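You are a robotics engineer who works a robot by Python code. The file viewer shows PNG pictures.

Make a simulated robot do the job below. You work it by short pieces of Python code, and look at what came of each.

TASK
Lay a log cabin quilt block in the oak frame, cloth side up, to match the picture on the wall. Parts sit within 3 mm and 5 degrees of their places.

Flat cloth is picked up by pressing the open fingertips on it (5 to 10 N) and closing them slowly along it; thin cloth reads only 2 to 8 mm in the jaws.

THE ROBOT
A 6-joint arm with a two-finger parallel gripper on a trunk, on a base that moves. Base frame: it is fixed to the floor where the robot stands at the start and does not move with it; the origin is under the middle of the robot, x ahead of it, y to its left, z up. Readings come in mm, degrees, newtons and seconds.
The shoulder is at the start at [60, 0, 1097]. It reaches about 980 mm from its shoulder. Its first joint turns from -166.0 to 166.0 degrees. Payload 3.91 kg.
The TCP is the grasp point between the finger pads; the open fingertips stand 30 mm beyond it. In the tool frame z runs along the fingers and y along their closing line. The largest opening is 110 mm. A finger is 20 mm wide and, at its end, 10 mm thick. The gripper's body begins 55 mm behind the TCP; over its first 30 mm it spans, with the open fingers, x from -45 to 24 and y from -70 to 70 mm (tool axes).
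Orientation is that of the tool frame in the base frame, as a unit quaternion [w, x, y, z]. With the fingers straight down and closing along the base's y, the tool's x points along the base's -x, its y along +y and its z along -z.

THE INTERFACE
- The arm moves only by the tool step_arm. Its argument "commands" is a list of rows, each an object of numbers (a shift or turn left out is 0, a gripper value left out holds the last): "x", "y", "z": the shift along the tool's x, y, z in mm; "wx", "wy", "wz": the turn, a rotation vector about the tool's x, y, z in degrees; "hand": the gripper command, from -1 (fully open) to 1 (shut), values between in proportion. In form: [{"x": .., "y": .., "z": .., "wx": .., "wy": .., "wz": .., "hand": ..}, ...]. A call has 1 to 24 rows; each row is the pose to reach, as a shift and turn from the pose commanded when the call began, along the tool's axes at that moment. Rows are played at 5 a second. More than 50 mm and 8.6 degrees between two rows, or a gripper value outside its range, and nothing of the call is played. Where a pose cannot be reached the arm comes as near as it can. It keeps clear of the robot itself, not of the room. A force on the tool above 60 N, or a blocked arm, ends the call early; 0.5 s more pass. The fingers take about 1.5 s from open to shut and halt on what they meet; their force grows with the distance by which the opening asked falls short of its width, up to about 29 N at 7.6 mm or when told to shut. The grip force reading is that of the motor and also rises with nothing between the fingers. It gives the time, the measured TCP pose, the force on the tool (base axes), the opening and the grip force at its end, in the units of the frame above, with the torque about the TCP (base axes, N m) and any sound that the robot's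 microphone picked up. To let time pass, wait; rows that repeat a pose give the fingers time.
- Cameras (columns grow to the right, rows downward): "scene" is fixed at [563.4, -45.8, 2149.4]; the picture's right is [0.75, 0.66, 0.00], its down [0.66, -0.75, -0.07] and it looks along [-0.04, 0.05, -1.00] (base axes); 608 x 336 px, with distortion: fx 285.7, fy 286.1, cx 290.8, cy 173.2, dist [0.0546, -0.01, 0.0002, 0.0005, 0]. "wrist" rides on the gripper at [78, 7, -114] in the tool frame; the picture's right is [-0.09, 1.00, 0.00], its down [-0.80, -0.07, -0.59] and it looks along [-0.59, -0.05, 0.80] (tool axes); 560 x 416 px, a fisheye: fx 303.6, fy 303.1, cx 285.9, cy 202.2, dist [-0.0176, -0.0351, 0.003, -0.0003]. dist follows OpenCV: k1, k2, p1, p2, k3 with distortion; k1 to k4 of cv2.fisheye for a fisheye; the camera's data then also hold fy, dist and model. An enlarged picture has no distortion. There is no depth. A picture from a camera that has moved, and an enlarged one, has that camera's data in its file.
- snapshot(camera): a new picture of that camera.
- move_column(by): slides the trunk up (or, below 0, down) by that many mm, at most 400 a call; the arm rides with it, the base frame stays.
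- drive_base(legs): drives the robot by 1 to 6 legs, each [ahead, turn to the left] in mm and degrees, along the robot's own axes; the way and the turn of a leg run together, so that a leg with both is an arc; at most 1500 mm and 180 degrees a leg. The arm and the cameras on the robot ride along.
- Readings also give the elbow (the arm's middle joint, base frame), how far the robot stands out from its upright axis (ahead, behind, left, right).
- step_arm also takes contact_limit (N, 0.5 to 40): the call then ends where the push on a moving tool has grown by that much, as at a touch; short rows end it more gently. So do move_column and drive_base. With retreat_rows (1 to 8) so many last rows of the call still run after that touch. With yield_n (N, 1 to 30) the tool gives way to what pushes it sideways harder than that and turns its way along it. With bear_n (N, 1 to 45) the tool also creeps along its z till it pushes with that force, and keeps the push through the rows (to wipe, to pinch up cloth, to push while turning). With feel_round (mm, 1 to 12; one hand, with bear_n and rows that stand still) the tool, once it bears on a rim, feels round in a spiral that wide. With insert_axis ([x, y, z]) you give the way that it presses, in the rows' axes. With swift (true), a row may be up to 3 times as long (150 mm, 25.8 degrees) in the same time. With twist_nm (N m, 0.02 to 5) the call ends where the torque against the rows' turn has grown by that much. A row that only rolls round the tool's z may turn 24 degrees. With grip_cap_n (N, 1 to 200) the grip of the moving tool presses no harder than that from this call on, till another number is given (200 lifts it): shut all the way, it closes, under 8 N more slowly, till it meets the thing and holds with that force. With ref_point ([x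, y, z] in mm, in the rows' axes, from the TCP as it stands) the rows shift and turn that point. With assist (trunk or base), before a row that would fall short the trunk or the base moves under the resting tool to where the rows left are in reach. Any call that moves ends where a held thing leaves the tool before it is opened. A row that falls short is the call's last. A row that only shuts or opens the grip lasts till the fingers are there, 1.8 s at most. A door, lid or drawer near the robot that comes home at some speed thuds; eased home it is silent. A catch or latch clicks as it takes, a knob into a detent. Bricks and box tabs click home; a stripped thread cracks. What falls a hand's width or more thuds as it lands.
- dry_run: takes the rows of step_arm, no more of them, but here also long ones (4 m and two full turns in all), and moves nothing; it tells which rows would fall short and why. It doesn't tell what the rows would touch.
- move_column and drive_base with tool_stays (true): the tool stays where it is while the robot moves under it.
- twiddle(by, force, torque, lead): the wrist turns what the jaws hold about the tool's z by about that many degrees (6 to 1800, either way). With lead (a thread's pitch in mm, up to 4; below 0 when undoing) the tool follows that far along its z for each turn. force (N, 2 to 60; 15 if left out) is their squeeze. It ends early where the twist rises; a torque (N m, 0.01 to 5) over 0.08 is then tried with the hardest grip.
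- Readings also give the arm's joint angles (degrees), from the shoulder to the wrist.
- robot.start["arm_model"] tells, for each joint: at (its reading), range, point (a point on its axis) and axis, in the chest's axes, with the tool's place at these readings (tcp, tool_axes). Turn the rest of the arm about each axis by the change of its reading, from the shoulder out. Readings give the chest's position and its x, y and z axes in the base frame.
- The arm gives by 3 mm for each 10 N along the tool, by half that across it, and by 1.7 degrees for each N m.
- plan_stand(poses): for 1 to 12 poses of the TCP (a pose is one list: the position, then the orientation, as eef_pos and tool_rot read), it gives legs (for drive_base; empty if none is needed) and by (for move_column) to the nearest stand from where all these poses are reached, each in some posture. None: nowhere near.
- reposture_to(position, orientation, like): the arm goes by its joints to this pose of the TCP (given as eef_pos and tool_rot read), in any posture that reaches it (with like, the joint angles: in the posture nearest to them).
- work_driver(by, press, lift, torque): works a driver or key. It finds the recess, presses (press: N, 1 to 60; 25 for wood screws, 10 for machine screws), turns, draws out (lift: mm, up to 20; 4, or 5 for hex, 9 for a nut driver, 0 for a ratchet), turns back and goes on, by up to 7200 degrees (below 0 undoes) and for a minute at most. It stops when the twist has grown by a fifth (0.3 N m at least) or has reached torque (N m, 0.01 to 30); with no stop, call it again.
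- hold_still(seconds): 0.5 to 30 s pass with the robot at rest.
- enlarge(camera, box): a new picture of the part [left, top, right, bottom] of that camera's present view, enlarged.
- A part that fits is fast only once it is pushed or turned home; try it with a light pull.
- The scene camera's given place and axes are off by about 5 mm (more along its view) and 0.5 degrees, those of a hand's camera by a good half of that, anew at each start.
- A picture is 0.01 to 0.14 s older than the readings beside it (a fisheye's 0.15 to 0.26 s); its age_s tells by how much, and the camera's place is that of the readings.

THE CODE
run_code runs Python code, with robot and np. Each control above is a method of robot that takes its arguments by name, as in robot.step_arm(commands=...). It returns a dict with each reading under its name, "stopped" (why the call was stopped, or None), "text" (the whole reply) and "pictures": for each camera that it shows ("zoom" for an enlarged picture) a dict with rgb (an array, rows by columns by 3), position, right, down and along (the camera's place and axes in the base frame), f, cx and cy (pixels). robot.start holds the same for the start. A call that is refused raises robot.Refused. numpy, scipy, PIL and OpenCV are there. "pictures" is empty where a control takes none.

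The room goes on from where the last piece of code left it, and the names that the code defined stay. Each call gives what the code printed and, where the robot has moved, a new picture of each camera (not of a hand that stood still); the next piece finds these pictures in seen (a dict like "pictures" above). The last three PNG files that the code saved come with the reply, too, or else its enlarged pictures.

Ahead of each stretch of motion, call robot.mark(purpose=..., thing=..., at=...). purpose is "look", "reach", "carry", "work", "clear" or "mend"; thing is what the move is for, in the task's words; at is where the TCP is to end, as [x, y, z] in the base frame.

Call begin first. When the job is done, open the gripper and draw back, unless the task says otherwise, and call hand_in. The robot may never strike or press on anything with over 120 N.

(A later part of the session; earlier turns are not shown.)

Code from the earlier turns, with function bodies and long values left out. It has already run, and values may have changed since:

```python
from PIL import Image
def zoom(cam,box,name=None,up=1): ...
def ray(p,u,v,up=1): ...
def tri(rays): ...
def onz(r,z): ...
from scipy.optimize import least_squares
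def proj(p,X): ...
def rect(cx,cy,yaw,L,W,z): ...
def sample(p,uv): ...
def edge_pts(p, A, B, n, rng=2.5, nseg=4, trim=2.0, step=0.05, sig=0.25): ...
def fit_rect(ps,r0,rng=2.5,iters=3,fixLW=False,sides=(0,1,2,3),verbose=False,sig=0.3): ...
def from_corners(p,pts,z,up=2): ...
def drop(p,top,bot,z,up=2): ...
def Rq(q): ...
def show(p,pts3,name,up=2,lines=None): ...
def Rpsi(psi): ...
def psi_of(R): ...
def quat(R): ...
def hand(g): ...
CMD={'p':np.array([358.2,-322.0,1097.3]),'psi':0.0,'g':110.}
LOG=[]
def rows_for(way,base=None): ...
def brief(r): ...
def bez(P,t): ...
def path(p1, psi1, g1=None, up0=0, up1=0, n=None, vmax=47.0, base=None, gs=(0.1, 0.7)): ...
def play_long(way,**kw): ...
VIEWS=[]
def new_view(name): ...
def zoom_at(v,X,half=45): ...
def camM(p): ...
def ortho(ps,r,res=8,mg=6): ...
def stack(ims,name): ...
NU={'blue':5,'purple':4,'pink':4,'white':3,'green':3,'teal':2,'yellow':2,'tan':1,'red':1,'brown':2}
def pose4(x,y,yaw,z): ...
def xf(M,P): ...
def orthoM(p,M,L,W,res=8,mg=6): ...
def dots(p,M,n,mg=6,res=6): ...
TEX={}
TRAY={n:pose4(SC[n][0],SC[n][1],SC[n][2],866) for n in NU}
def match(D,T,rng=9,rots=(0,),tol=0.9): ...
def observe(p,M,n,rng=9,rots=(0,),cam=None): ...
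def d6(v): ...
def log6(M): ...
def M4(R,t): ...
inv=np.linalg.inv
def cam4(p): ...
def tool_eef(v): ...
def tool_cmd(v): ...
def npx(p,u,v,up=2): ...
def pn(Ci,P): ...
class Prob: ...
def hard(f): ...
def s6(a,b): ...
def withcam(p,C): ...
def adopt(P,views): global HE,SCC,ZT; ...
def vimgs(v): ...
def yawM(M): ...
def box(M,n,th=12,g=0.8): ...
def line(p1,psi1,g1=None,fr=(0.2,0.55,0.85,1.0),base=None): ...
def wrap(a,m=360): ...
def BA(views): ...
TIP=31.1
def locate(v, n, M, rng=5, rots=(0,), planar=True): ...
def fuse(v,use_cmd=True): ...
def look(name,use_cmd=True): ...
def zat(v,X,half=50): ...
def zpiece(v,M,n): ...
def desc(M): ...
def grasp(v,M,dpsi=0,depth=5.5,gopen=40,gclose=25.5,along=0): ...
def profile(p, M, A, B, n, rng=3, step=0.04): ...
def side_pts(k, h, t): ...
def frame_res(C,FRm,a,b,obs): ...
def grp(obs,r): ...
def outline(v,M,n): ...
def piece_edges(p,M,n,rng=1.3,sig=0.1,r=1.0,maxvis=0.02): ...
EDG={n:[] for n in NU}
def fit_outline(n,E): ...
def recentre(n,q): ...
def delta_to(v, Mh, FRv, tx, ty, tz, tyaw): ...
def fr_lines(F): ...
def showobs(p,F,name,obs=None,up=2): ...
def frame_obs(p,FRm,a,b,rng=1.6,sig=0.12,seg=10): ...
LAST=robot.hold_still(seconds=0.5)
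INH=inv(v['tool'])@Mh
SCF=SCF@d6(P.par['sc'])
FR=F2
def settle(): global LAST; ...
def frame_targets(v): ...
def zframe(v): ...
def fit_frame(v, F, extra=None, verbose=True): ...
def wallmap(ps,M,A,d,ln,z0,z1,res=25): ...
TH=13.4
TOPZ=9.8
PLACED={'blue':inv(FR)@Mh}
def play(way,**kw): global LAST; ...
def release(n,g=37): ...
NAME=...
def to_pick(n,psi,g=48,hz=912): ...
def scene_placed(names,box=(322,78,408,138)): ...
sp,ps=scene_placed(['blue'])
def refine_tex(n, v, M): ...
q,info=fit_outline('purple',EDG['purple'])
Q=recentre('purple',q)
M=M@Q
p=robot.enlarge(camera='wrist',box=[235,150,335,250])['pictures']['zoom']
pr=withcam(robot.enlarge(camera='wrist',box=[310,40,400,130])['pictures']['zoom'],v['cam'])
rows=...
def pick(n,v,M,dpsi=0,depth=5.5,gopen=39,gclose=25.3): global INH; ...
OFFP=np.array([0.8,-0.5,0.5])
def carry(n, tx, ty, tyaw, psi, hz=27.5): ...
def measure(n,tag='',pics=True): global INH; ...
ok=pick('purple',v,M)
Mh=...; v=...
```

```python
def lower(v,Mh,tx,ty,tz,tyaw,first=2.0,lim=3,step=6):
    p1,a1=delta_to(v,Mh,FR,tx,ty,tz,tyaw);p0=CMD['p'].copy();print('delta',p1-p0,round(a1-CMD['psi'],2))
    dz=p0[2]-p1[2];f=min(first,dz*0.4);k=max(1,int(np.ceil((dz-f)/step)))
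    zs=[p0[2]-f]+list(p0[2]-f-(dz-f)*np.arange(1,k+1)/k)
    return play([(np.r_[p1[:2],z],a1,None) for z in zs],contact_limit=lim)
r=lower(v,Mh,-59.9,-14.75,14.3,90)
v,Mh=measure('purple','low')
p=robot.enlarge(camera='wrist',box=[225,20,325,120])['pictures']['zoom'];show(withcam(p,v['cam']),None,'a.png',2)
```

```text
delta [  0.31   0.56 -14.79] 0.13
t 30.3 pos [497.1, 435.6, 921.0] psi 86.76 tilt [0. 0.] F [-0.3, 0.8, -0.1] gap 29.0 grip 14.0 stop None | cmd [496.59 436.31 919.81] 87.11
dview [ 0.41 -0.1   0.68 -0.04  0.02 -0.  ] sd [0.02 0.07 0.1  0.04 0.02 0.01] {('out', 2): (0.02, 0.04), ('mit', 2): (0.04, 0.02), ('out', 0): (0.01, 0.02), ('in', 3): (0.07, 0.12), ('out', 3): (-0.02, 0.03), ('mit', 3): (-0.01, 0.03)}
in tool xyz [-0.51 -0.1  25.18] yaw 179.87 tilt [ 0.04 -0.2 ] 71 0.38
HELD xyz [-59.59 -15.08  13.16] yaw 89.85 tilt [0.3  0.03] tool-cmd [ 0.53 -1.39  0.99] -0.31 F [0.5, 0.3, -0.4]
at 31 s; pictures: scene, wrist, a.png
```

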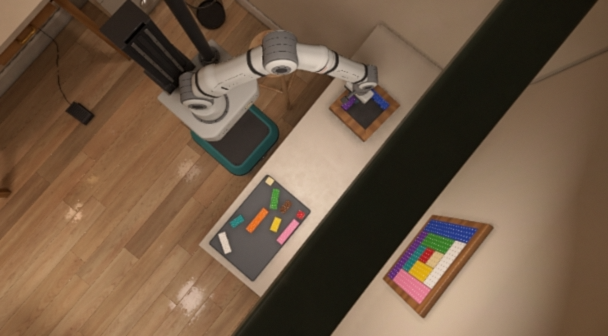

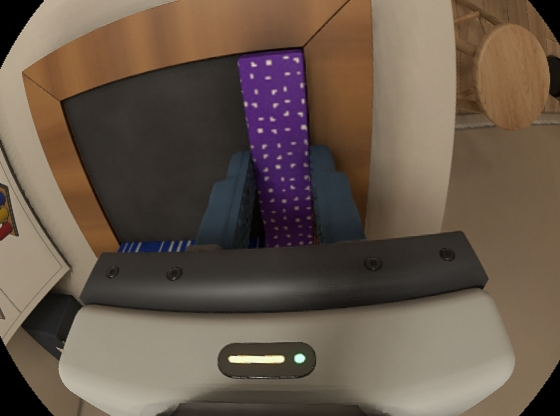

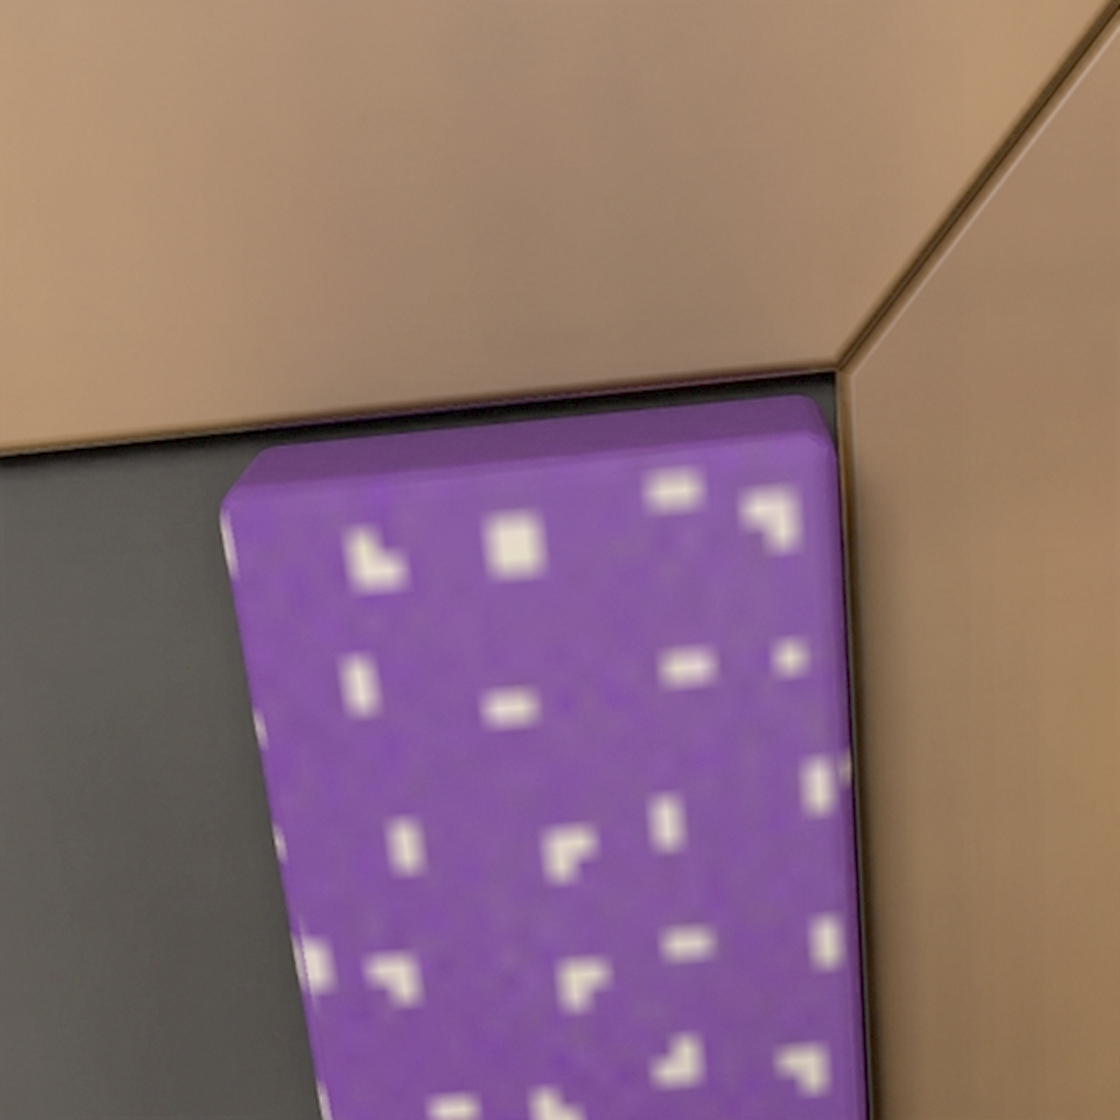

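```python
def seat(v,Mh,tx,ty,tyaw,tz=None,lim=3.5):
    p1,a1=delta_to(v,Mh,FR,tx,ty,TOPZ-0.3 if tz is None else tz,tyaw);p0=CMD['p'].copy();d=p1-p0;print('delta',d,round(a1-CMD['psi'],2))
    return play([(p0+d*[0.25,0.25,0.4],a1,None),(p0+d*[1,1,0.75],a1,None),(p1,a1,None)],contact_limit=lim)
r=seat(v,Mh,-60.65,-14.85,90)
v,Mh=measure('purple','in')
```

```text
delta [-1.04  0.28 -3.66] 0.15
t 31.7 pos [495.9, 436.9, 918.5] psi 87.24 tilt [-0.17 -0.16] F [-0.2, 2.3, 0.9] gap 29.0 grip 14.0 stop None | cmd [495.55 436.59 916.15] 87.25
dview [ 1.68 -0.51  0.08  0.04 -0.06  0.06] sd [0.02 0.07 0.09 0.04 0.01 0.01] {('out', 2): (0.02, 0.06), ('mit', 2): (0.03, 0.02), ('out', 0): (0.0, 0.01), ('in', 3): (-0.0, 0.14), ('out', 3): (-0.01, 0.03), ('mit', 3): (-0.01, 0.03)}
in tool xyz [-0.51 -0.1  25.19] yaw 179.87 tilt [ 0.05 -0.23] 72 0.37
HELD xyz [-60.15 -15.21  10.47] yaw 90.33 tilt [0.33 0.01] tool-cmd [ 1.02 -1.78  1.96] 0.02 F [-0.9, 0.2, 2.1]
at 32 s; pictures: scene, wrist, 231_zoom.png, 232_zoom.png, 233_zoom.png
```

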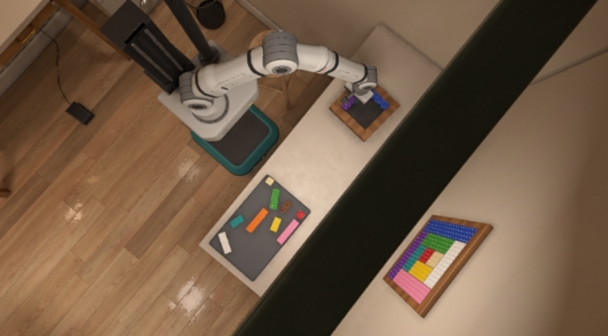

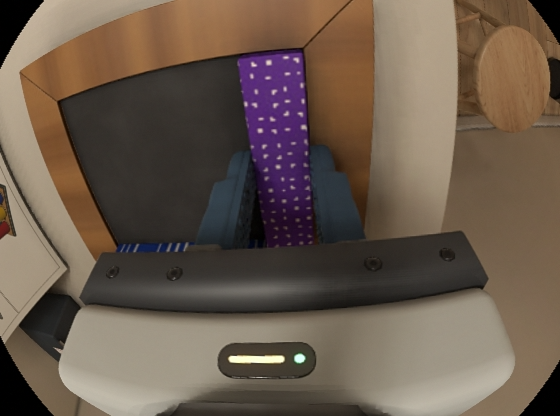

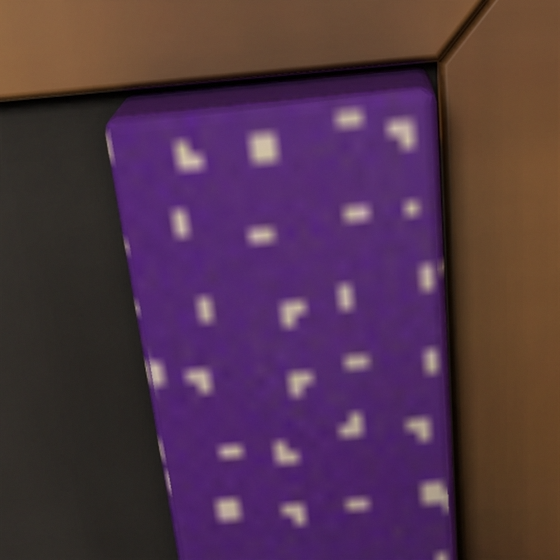

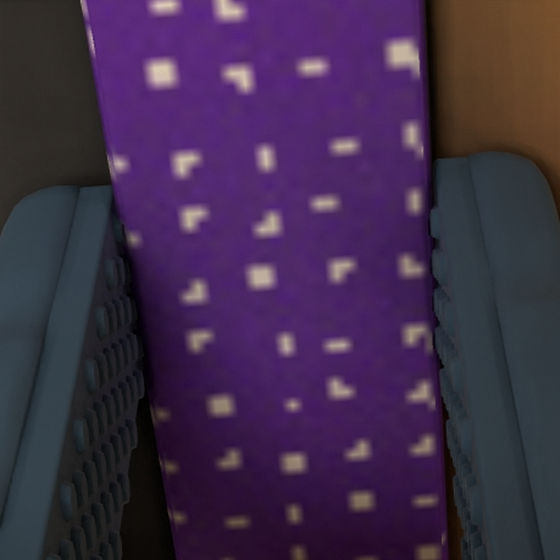

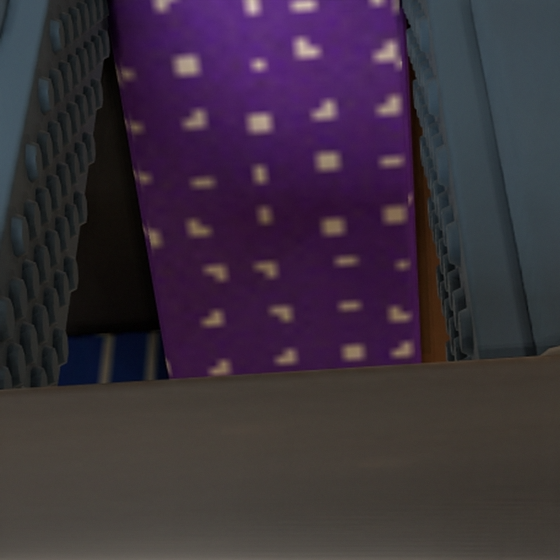

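```python
TOPZ=10.2;TH=13.8
d=FR[:3,:3]@np.array([-0.85,0.2,0.4])
r=play([(CMD['p']+d,CMD['psi']-0.22,None)])
v,Mh=measure('purple','in2')
```

```text
t 32.5 pos [495.9, 436.8, 918.5] psi 87.41 tilt [-0.17 -0.16] F [1.9, -0.6, 0.7] gap 29.0 grip 14.4 stop None | cmd [494.71 436.84 916.55] 87.03
dview [ 1.56 -0.98  0.43 -0.13 -0.03 -0.18] sd [0.02 0.07 0.09 0.04 0.01 0.01] {('out', 2): (0.01, 0.04), ('mit', 2): (0.04, 0.02), ('out', 0): (0.01, 0.01), ('in', 3): (0.05, 0.12), ('out', 3): (-0.01, 0.04), ('mit', 3): (-0.01, 0.03)}
in tool xyz [-0.51 -0.11 25.19] yaw 179.88 tilt [ 0.05 -0.22] 73 0.37
HELD xyz [-60.35 -14.84  10.33] yaw 90.20 tilt [0.19 0.03] tool-cmd [ 1.6  -1.64  1.42] 0.12 F [2.7, 0.2, 0.9]
at 33 s; pictures: scene, wrist, 249_zoom.png, 250_zoom.png, 251_zoom.png
```

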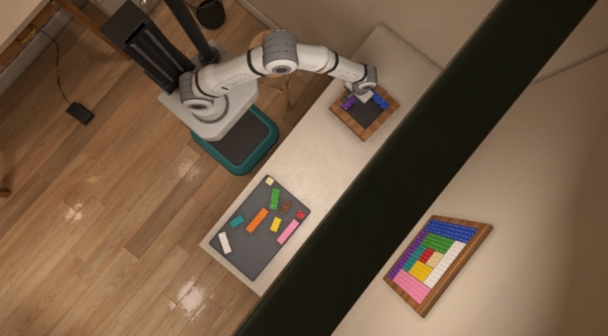

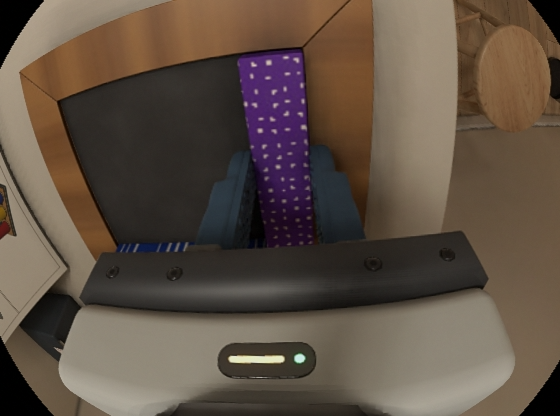

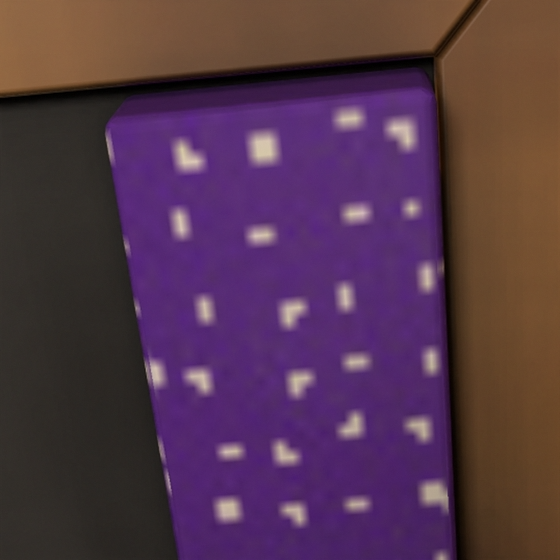

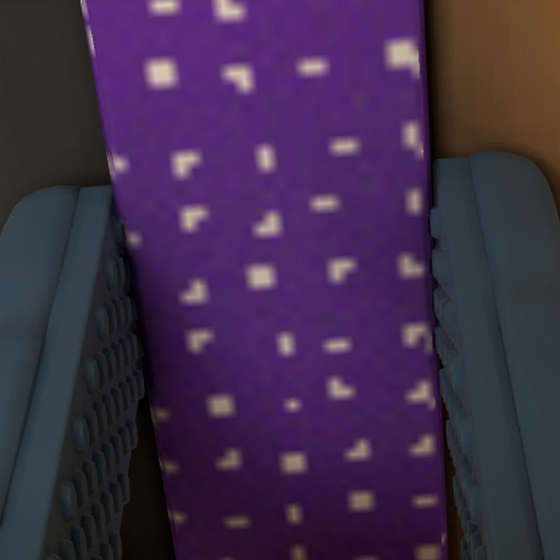

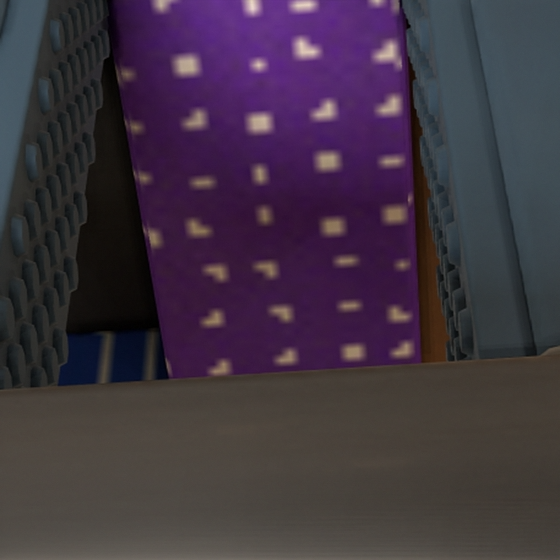

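```python
PLACED['purple']=inv(FR)@Mh
release('purple')
def prep(n,v,M):
    print('tex',refine_tex(n,v,M))
    q,info=fit_outline(n,EDG[n]);print('outline',q,info)
    M=M@recentre(n,q)
    u=proj(v['full_c'],M[:3,3])[0];h=int(min(115,25+NU[n]*22))
    p=robot.enlarge(camera='wrist',box=[int(u[0]-h),int(max(0,u[1]-h)),int(u[0]+h),int(max(0,u[1]-h)+2*h)])['pictures']['zoom']
    show(withcam(p,v['cam']),None,'a.png',2,box(M,n,TH,0.6))
    return M
def update_placed(names=None):
    sp,ps=scene_placed(names or list(PLACED))
    for n,q in sp.items(): PLACED[n]=pose4(*q,TOPZ)
    Image.fromarray(ps[0]['rgb']).resize((1216,666),Image.LANCZOS).save('b.png')
    return ps
v,M=to_pick('pink',91.3,46)
ps=update_placed()
if M is not None: M=prep('pink',v,M)
```

```text
t 33.7 pos [493.2, 437.1, 917.3] psi 87.00 tilt [ 0.08 -0.08] F [0.6, 0.7, 0.5] gap 36.9 grip 0.1 stop None | cmd [494.71 436.84 916.55] 87.03
rows 17
t 37.5 pos [666.9, -188.0, 910.4] psi 91.05 tilt [-0.16  0.16] F [-0.1, 0.5, -0.2] gap 45.5 grip 0.0 stop None | cmd [ 666.35 -189.03  912.  ] 91.3
piece xyz [ 667.12 -187.67  866.48] yaw -88.74 tilt [0. 0.] 70 0.85 moved [ 0.77  1.36 -0.13] tool-cmd [ 0.87  0.63 -0.84] -0.29
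scene blue [-0.13 60.47 -0.06] 133 0.48
scene purple [-60.55 -14.63  90.  ] 106 0.41
tex (np.float64(0.03822483458467334), np.float64(0.11064280578682606))
outline [ 0.29  0.03 -0.18] {1: (0.02, 13), 2: (-0.0, 3), 3: (0.01, 22)}
at 38 s; pictures: scene, wrist, b.png, a.png
```

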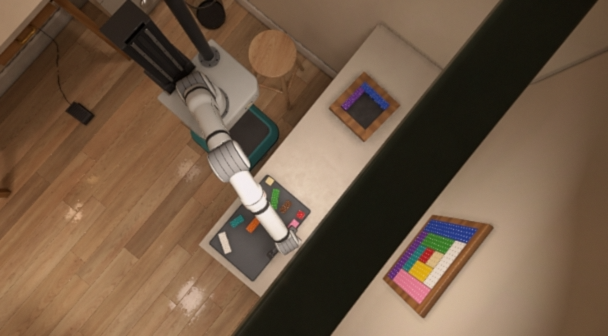

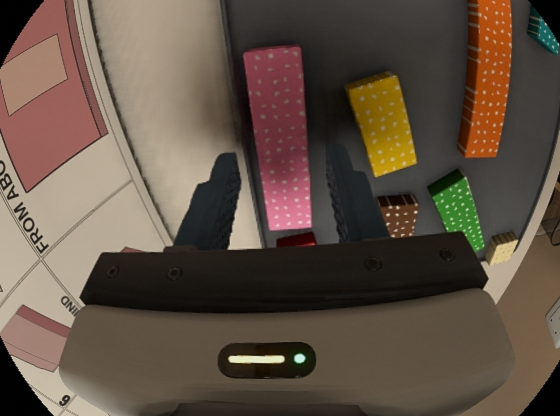

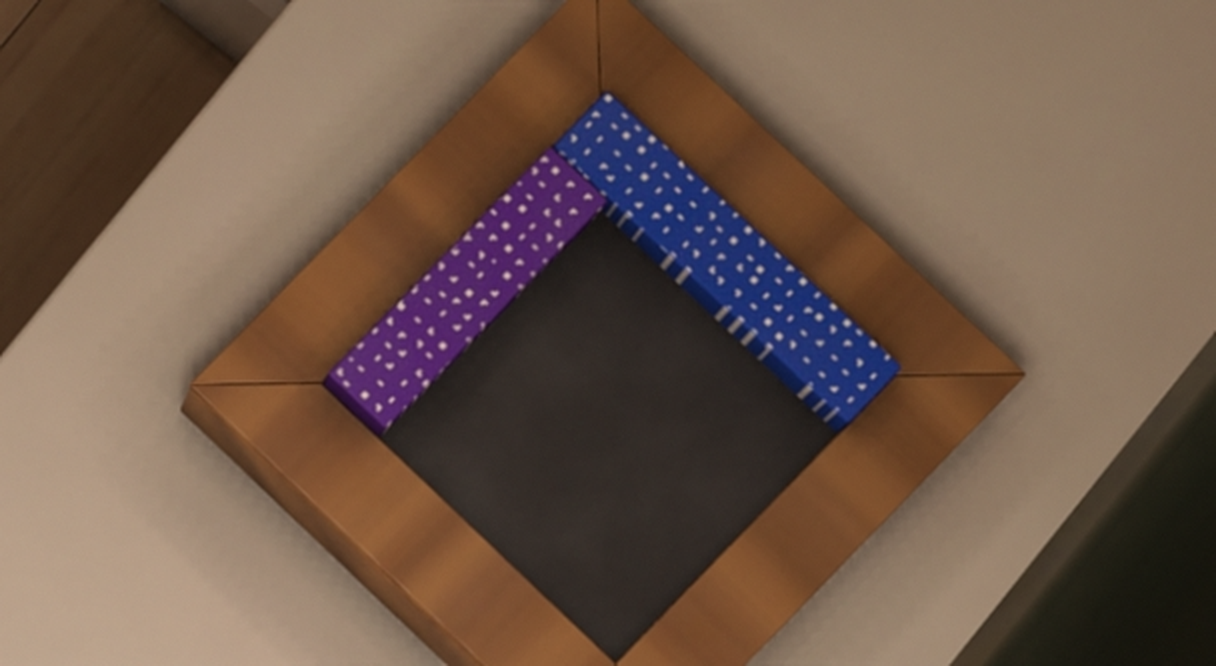

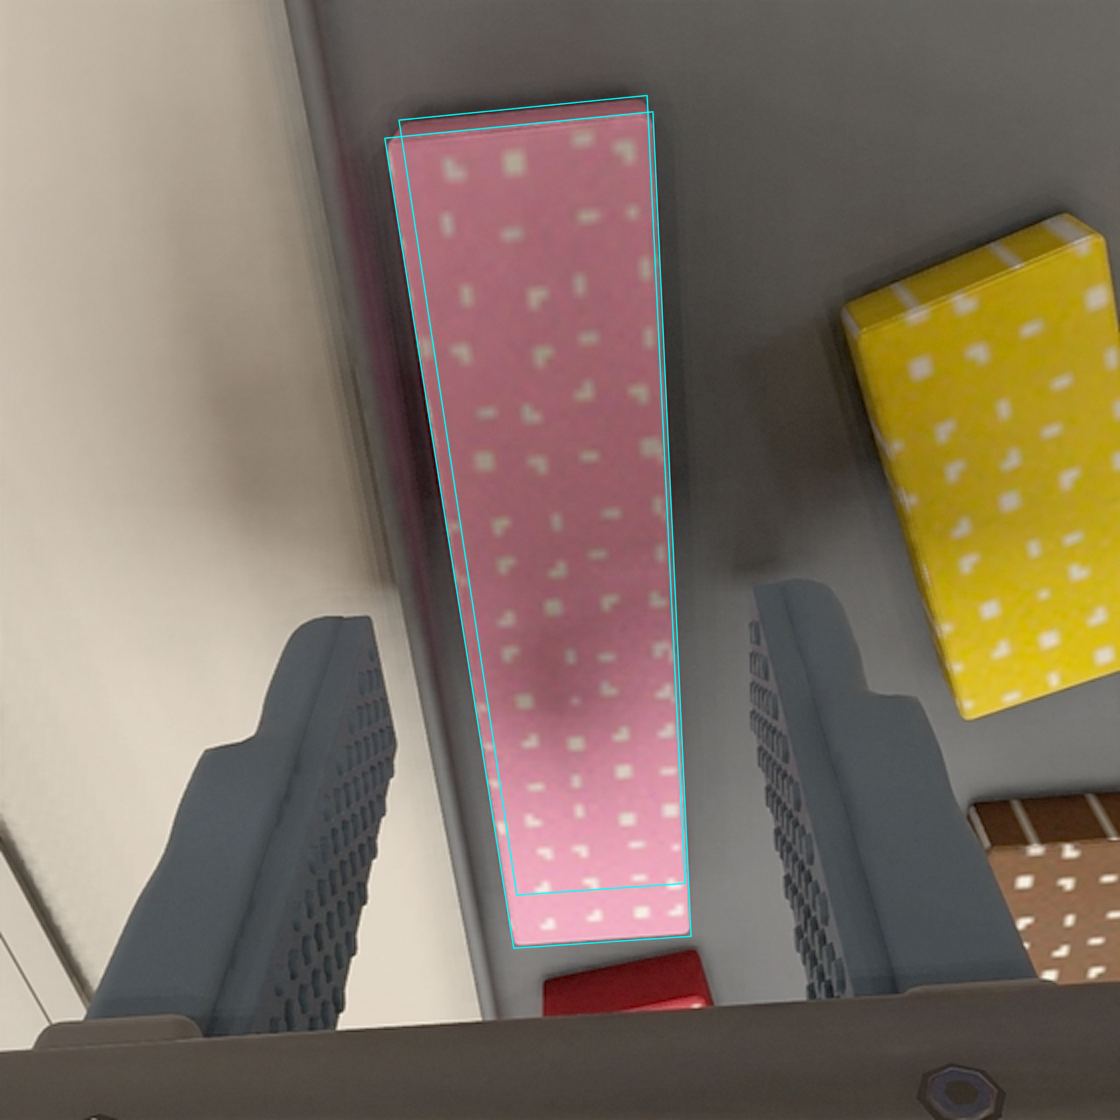

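```python
OFFP=np.array([1.0,-0.9,1.0])
ok=pick('pink',v,M)
if ok is not None:
    carry('pink',14.8,-59.6,0,-3)
    v,Mh=measure('pink','hover')
    p=robot.enlarge(camera='wrist',box=[225,10,325,110])['pictures']['zoom'];show(withcam(p,v['cam']),None,'a.png',2,box(Mh,'pink',TH,0.6)+box(FR@PLACED['purple'],'purple',TH,0.6)[:1])
```

```text
t 39.5 pos [666.8, -188.3, 893.4] psi 91.62 tilt [-0.08  0.08] F [1.0, -0.1, -0.5] gap 43.7 grip 0.1 stop None | cmd [ 666.29 -188.59  892.63] 91.37
t 40.2 pos [667.1, -188.3, 893.3] psi 91.62 tilt [-0.24  0.08] F [-0.8, 0.1, -0.3] gap 28.6 grip 14.3 stop None | cmd [ 666.29 -188.59  892.63] 91.37
in tool xyz [-0.28 -0.09 26.85] yaw 0.36 tilt [-0.21  0.4 ] 66 0.78
rows 16 [567.96 388.13 935.8 ] -2.57
t 43.9 pos [567.0, 389.0, 936.5] psi -2.29 tilt [0. 0.] F [1.1, 0.1, 0.1] gap 28.6 grip 14.4 stop None | cmd [567.96 388.13 935.8 ] -2.57
dview [-0.64  0.16  0.28 -0.01  0.05 -0.01] sd [0.04 0.03 0.04 0.02 0.01 0.01] {('mit', 2): (0.16, 0.0), ('out', 3): (-0.02, 0.04), ('mit', 3): (0.05, 0.04), ('out', 0): (-0.12, 0.03), ('mit', 0): (-0.04, 0.03), ('out', 1): (0.0, 0.05), ('mit', 1): (-0.03, 0.05), ('out', 2): (0.05, 0.03)}
in tool xyz [-0.41 -0.07 26.89] yaw 0.34 tilt [-0.19  0.38] 125 0.75
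HELD xyz [ 14.11 -58.68  26.88] yaw -179.68 tilt [0.32 0.51] tool-cmd [0.29 0.09 0.42] 0.31 F [0.1, -0.4, -0.2]
    blue xyz [-0.1  60.56 10.11] yaw -0.06 tilt [0. 0.] 332 0.43
    purple xyz [-60.54 -14.72  10.36] yaw 90.01 tilt [0. 0.] 145 0.36
at 44 s; pictures: scene, wrist, a.png
```

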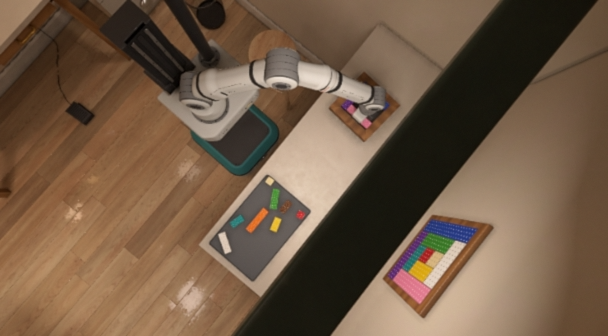

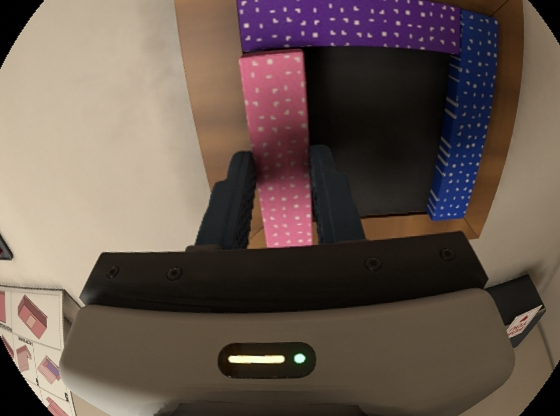

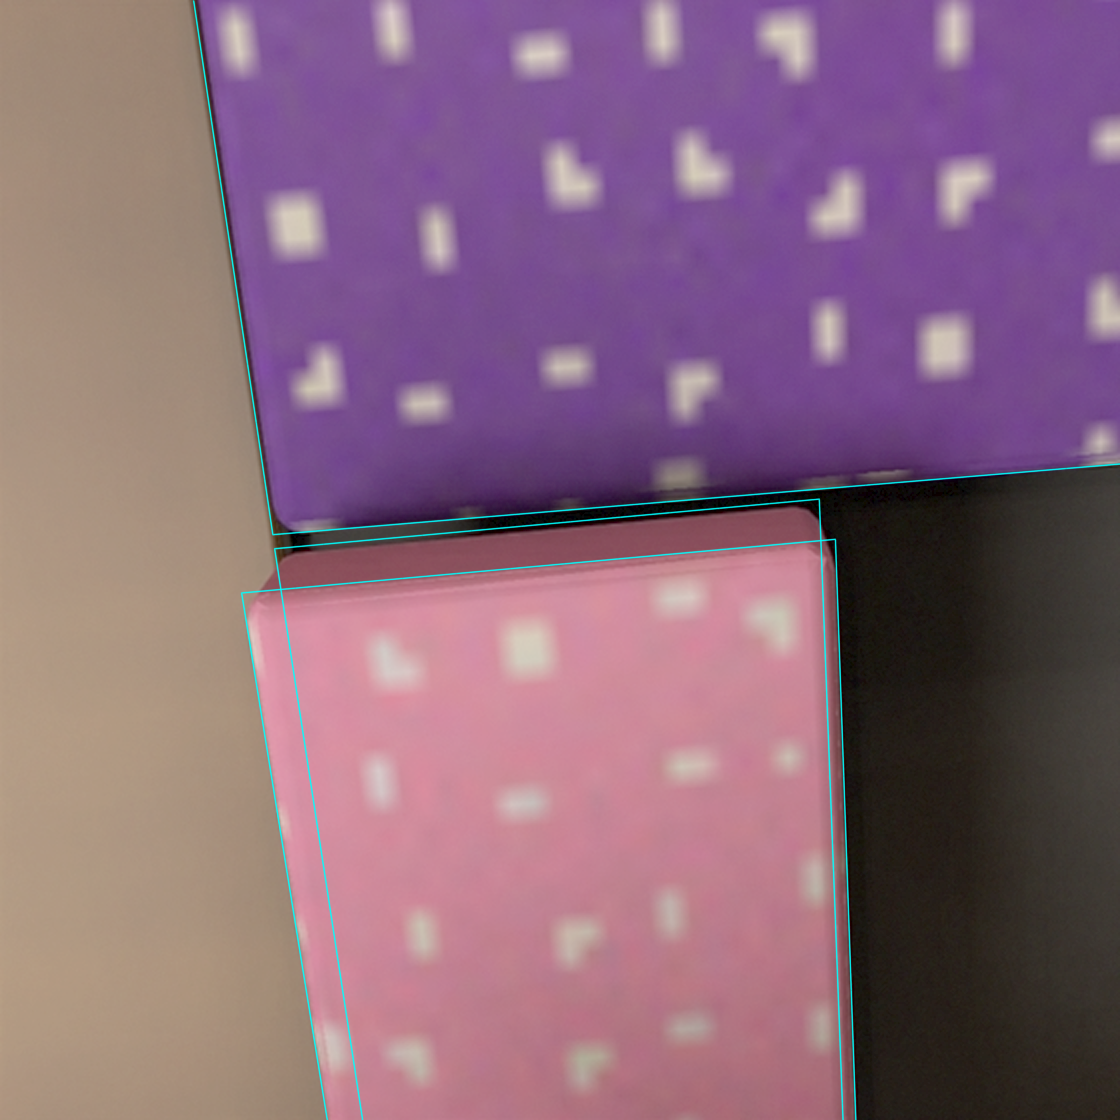

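```python
r=lower(v,Mh,14.8,-59.9,15.2,0,first=1.5)
v,Mh=measure('pink','low')
p=robot.enlarge(camera='wrist',box=[225,10,325,110])['pictures']['zoom'];show(withcam(p,v['cam']),None,'a.png',2)
```

```text
delta [  0.63  -1.25 -11.68] -0.32
t 45.5 pos [568.9, 386.9, 924.9] psi -2.75 tilt [-0.11  0.  ] F [0.5, -0.4, -0.1] gap 28.6 grip 14.2 stop None | cmd [568.58 386.88 924.13] -2.89
dview [-0.17 -0.6   0.36  0.07  0.04 -0.01] sd [0.03 0.02 0.03 0.01 0.01 0.01] {('mit', 2): (0.14, 0.0), ('out', 3): (-0.02, 0.03), ('mit', 3): (0.01, 0.03), ('out', 0): (-0.11, 0.04), ('mit', 0): (-0.05, 0.02), ('out', 1): (0.01, 0.04), ('mit', 1): (-0.01, 0.03), ('out', 2): (0.03, 0.03)}
in tool xyz [-0.39 -0.08 26.86] yaw 0.34 tilt [-0.23  0.37] 113 0.76
HELD xyz [ 14.7  -60.22  15.27] yaw 179.83 tilt [0.35 0.51] tool-cmd [ 0.19 -0.2   0.47] 0.14 F [0.0, 0.2, 0.0]
    blue xyz [-0.1  60.57 10.08] yaw -0.06 tilt [0. 0.] 331 0.43
    purple xyz [-60.54 -14.72  10.34] yaw 90.01 tilt [0. 0.] 140 0.31
at 46 s; pictures: scene, wrist, a.png
```

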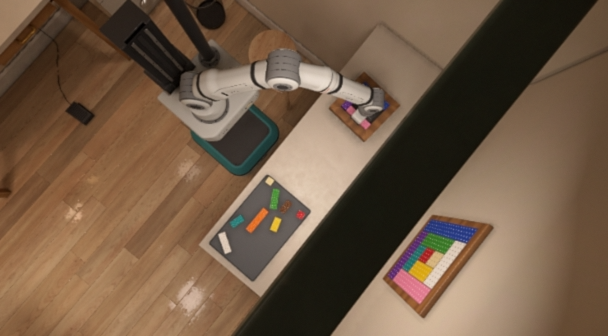

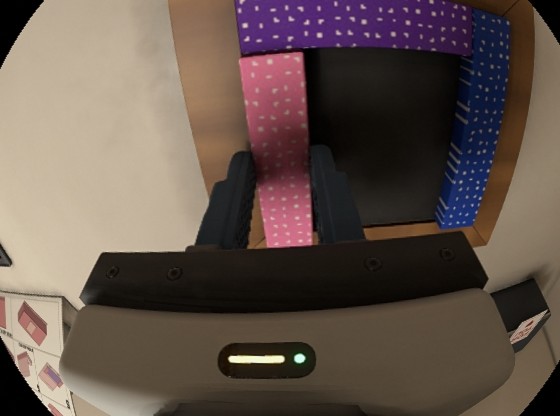

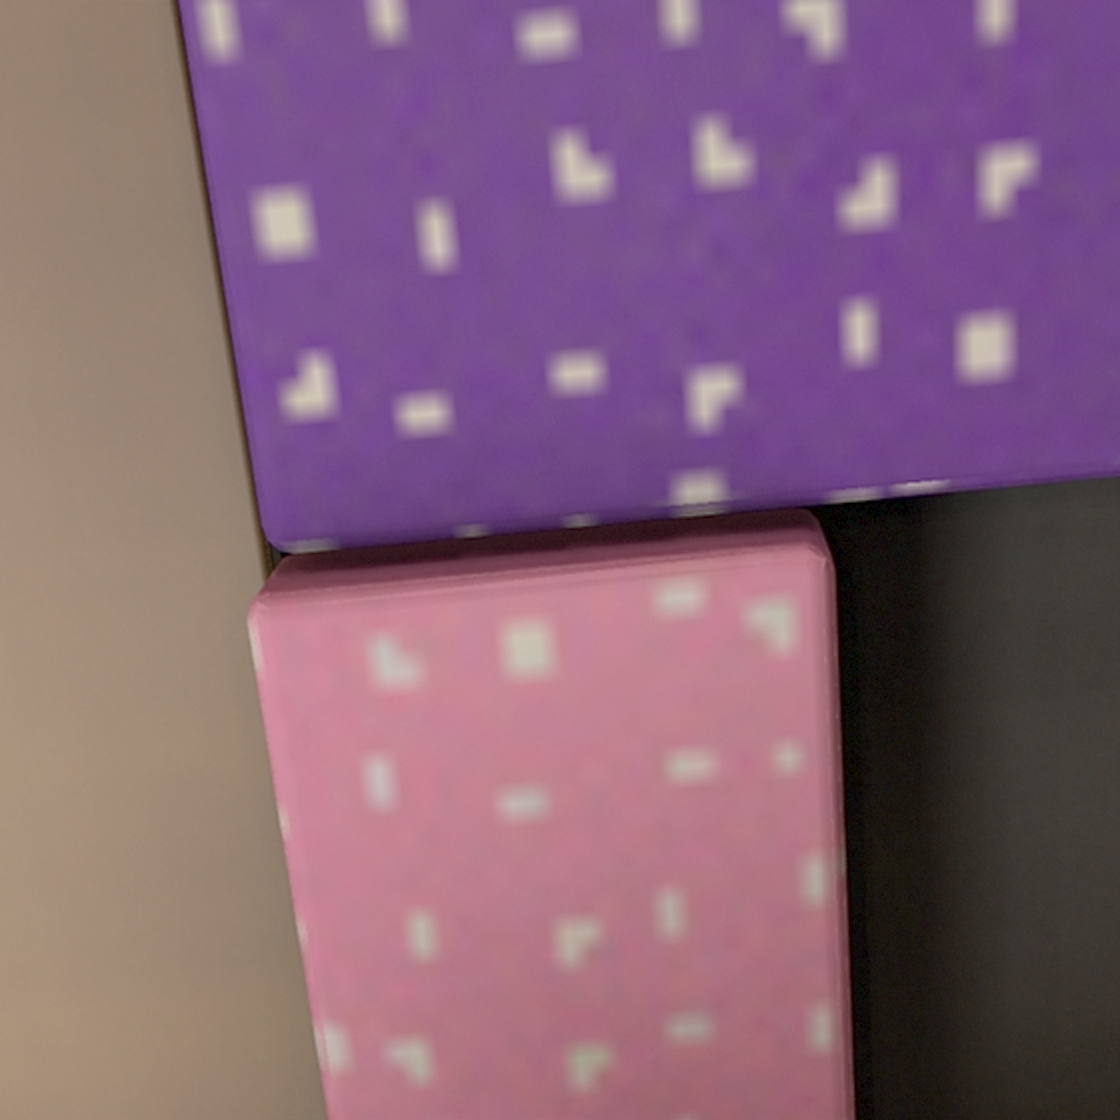

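```python
def seat(v,Mh,tx,ty,tyaw,tz=None,lim=3.5):
    p1,a1=delta_to(v,Mh,FR,tx,ty,TOPZ+0.1 if tz is None else tz,tyaw);p0=CMD['p'].copy();d=p1-p0;print('delta',d,round(a1-CMD['psi'],2))
    return play([(p0+d*[0,0,0.4],a1,None),(p0+d*[0.6,0.6,0.78],a1,None),(p1,a1,None)],contact_limit=lim)
r=seat(v,Mh,14.7,-60.8,-0.05)
v,Mh=measure('pink','in')
```

```text
delta [-0.03 -0.58 -4.97] 0.12
t 46.8 pos [569.9, 387.0, 921.5] psi -2.75 tilt [0.12 0.11] F [-0.6, 2.2, 0.7] gap 28.6 grip 13.5 stop None | cmd [568.56 386.3  919.15] -2.77
dview [ 0.62 -0.19  0.63  0.05  0.15 -0.04] sd [0.03 0.02 0.04 0.02 0.01 0.01] {('mit', 2): (0.12, 0.0), ('out', 3): (-0.02, 0.03), ('mit', 3): (0.02, 0.05), ('out', 0): (-0.08, 0.04), ('mit', 0): (-0.03, 0.03), ('out', 1): (-0.01, 0.04), ('mit', 1): (-0.02, 0.03), ('out', 2): (0.03, 0.02)}
in tool xyz [-0.42 -0.05 26.92] yaw 0.32 tilt [-0.18  0.36] 110 0.75
HELD xyz [ 14.96 -60.42  11.35] yaw 179.95 tilt [0.24 0.32] tool-cmd [0.4  0.05 1.57] 0.12 F [0.5, 2.6, 1.2]
    blue xyz [-0.1  60.55 10.1 ] yaw -0.05 tilt [0. 0.] 329 0.46
    purple xyz [-60.54 -14.7   10.26] yaw 90.02 tilt [0. 0.] 141 0.3
at 47 s; pictures: scene, wrist, 349_zoom.png, 350_zoom.png, 351_zoom.png
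```

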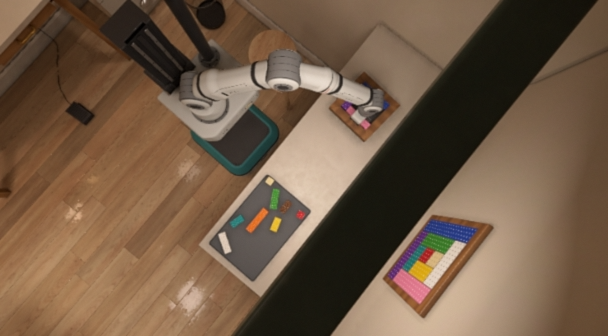

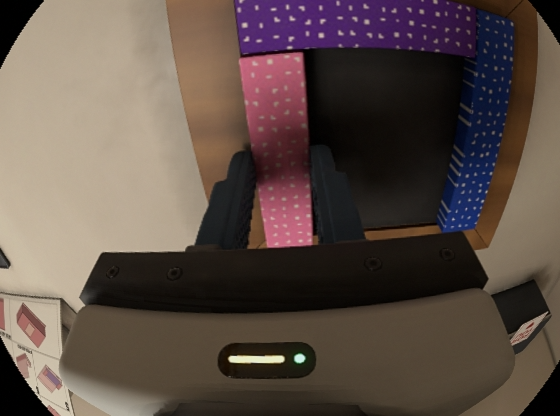

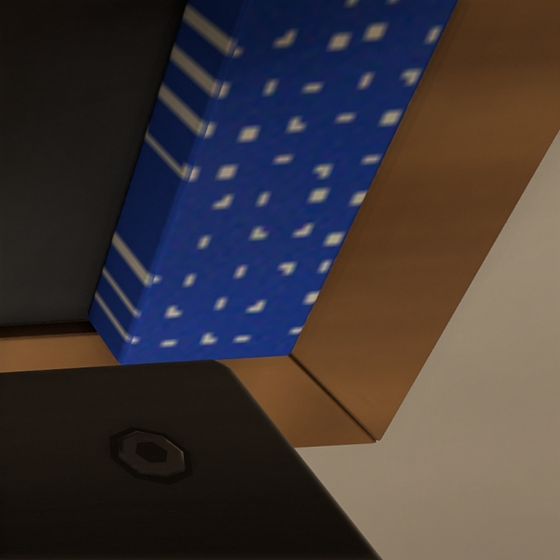

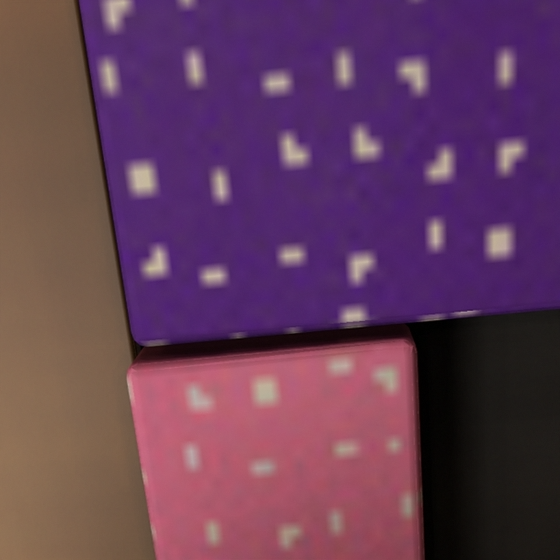

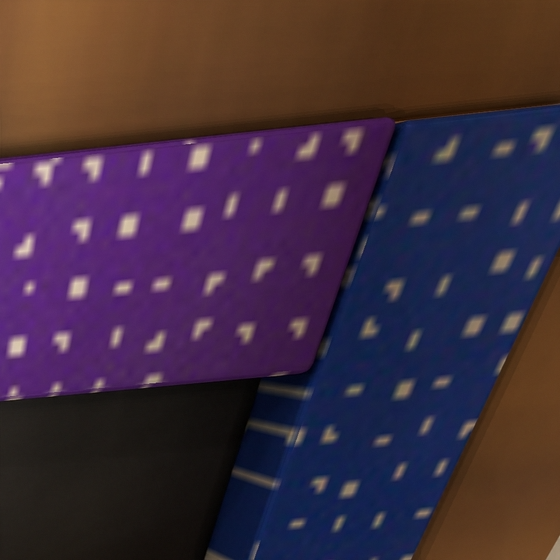

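```python
PLACED['pink']=inv(FR)@Mh
release('pink')
v,M=to_pick('white',-28.4,46)
ps=update_placed()
if M is not None: M=prep('white',v,M)
```

```text
t 48.1 pos [568.4, 386.2, 920.6] psi -2.75 tilt [0.12 0.11] F [0.7, 0.0, -0.1] gap 36.9 grip 0.0 stop None | cmd [568.56 386.3  919.15] -2.77
rows 20
t 52.6 pos [492.7, -407.2, 911.6] psi -28.49 tilt [-0.11  0.03] F [-0.5, 0.2, -1.0] gap 46.0 grip 0.0 stop None | cmd [ 491.94 -406.15  912.  ] -28.4
piece xyz [ 492.28 -405.6   867.16] yaw -28.23 tilt [0. 0.] 45 0.72 moved [0.34 0.56 0.55] tool-cmd [ 1.87  0.23 -0.14] -0.09
scene blue [-0.13 60.47 -0.06] 134 0.48
scene purple [-60.55 -14.64  90.  ] 106 0.41
scene pink [ 14.77 -60.42 179.95] 114 0.65
tex (np.float64(0.024405909191235264), np.float64(0.12629553928405635))
outline [-0.04 -0.22 -0.1 ] {0: (0.0, 3), 1: (0.04, 13), 3: (0.07, 12)}
at 53 s; pictures: scene, wrist, b.png, a.png
```

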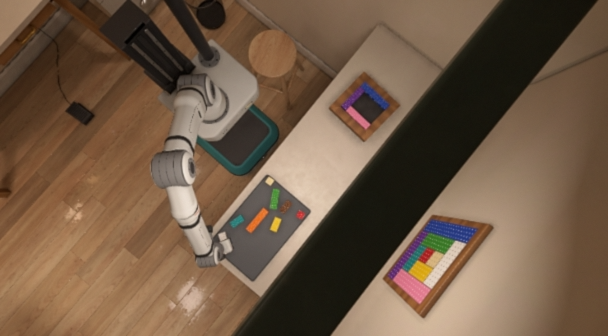

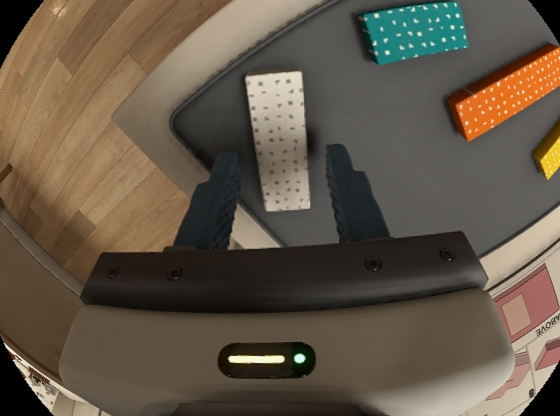

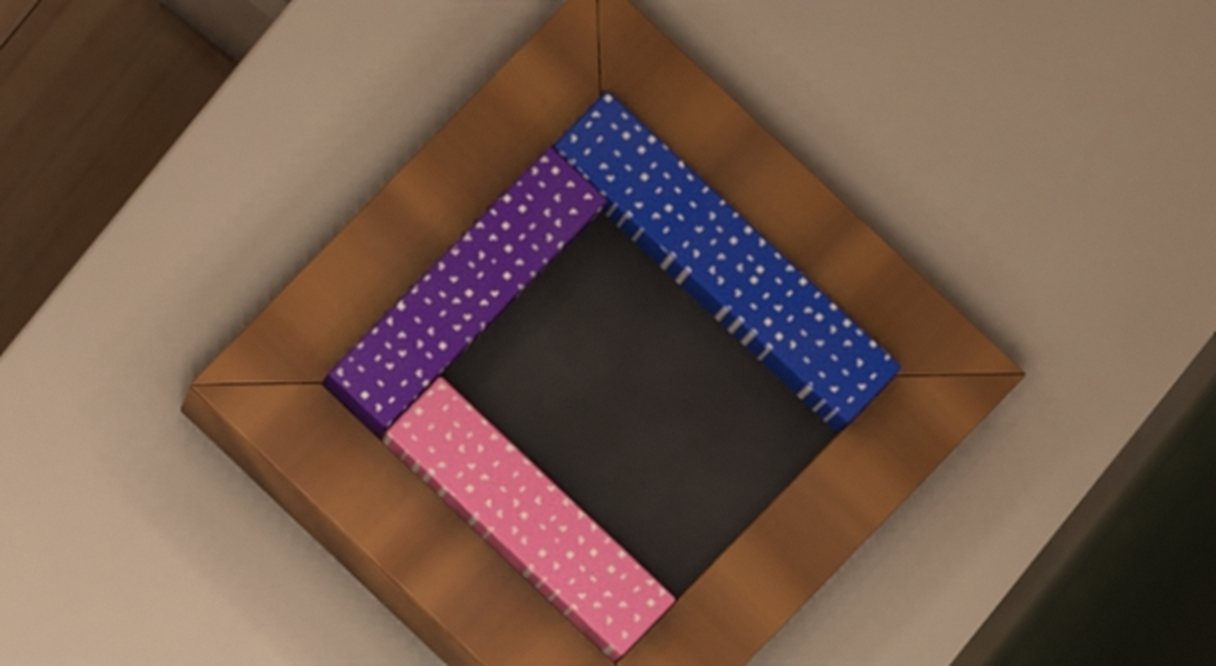

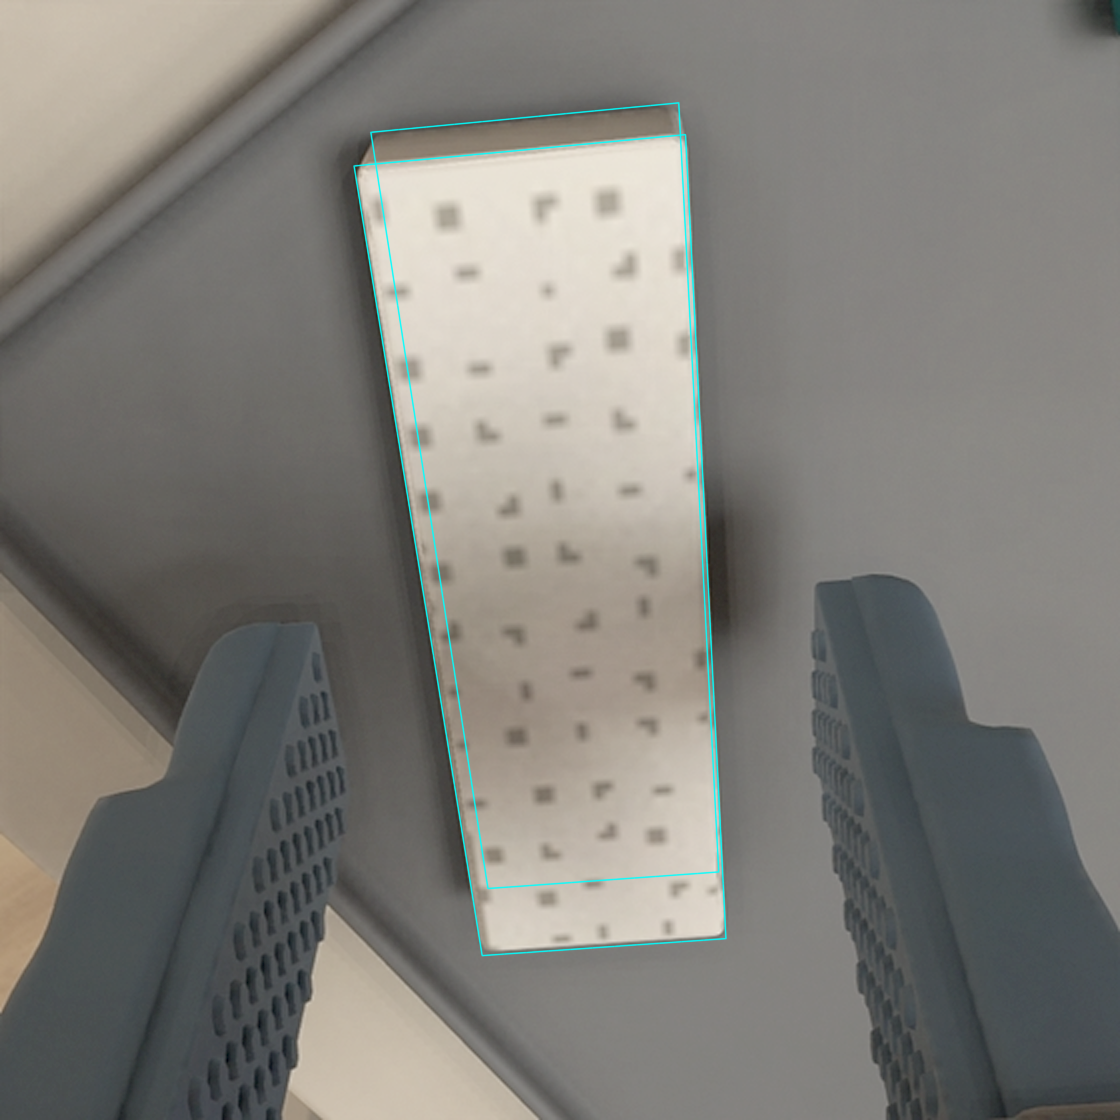

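```python
def carry(n,tx,ty,tyaw,psi,hz=28.0):
    Mh=M4(Rpsi(psi),[0,0,0])@INH;psi=psi+wrap(yawM(FR)+tyaw-yawM(Mh),90);Mh=M4(Rpsi(psi),[0,0,0])@INH
    tg=xf(FR,[tx,ty,hz])[0]-Mh[:3,3]-OFFP
    wy=path(tg,psi,None,up0=68,up1=26,vmax=49);print('rows',len(wy),tg,round(psi,2))
    t=robot.dry_run(commands=rows_for(wy[:24]))['text']
    assert 'every row is in reach' in t,t
    robot.mark(purpose='carry',thing=NAME[n],at=[float(tg[0]),float(tg[1]),float(tg[2]-hz+TOPZ)])
    return play_long(wy)
def closeup(v,Mh,n,name='a.png',bx=(205,45,345,185)):
    p=robot.enlarge(camera='wrist',box=list(bx))['pictures']['zoom']
    show(withcam(p,v['cam']),None,name,2,box(Mh,n,TH,0.6)+[box(FR@H,m,TH,0.6)[0] for m,H in PLACED.items() if m!=n])
OFFP=np.array([1.2,-0.5,0.6])
ok=pick('white',v,M,depth=5.8)
if ok is not None:
    carry('white',59.6,0.07,90,-93)
    v,Mh=measure('white','hover');closeup(v,Mh,'white')
```

```text
t 54.9 pos [490.8, -405.4, 891.9] psi -28.13 tilt [-0.14 -0.08] F [0.1, -0.9, 0.8] gap 39.2 grip 0.0 stop None | cmd [ 490.28 -406.    892.3 ] -28.24
t 55.8 pos [490.9, -405.5, 891.8] psi -28.13 tilt [-0.14 -0.08] F [-0.4, -0.4, 0.2] gap 29.0 grip 14.0 stop None | cmd [ 490.28 -406.    892.3 ] -28.24
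in tool xyz [-1.01 -0.11 25.2 ] yaw 179.92 tilt [ 0.23 -0.08] 43 0.59
rows 21 [615.98 445.94 935.05] -93.0
t 60.6 pos [616.1, 445.9, 937.5] psi -93.08 tilt [-0.09 -0.4 ] F [0.4, 0.1, -0.6] gap 28.9 grip 13.9 stop None | cmd [615.98 445.94 935.05] -93.0
dview [-0.29  1.47  1.03  0.15  0.13 -0.03] sd [0.03 0.07 0.09 0.04 0.01 0.01] {('out', 2): (-0.01, 0.02), ('mit', 2): (-0.04, 0.0), ('out', 1): (0.09, 0.02), ('mit', 1): (0.02, 0.01), ('out', 0): (0.01, 0.04), ('mit', 0): (-0.05, 0.03)}
in tool xyz [-1.05 -0.1  25.08] yaw 179.96 tilt [ 0.   -0.09] 76 0.72
HELD xyz [60.74 -0.48 28.21] yaw -90.08 tilt [0.14 0.18] tool-cmd [ 2.4  -1.    0.69] -0.04 F [-0.3, -0.7, 0.0]
    blue xyz [ 0.09 60.71 10.11] yaw -0.05 tilt [0. 0.] 298 0.41
    purple xyz [-60.37 -14.43  10.15] yaw 89.97 tilt [0. 0.] 126 0.26
    pink xyz [ 14.95 -60.11  10.17] yaw -180.00 tilt [0. 0.] 53 0.93
at 61 s; pictures: scene, wrist, a.png
```

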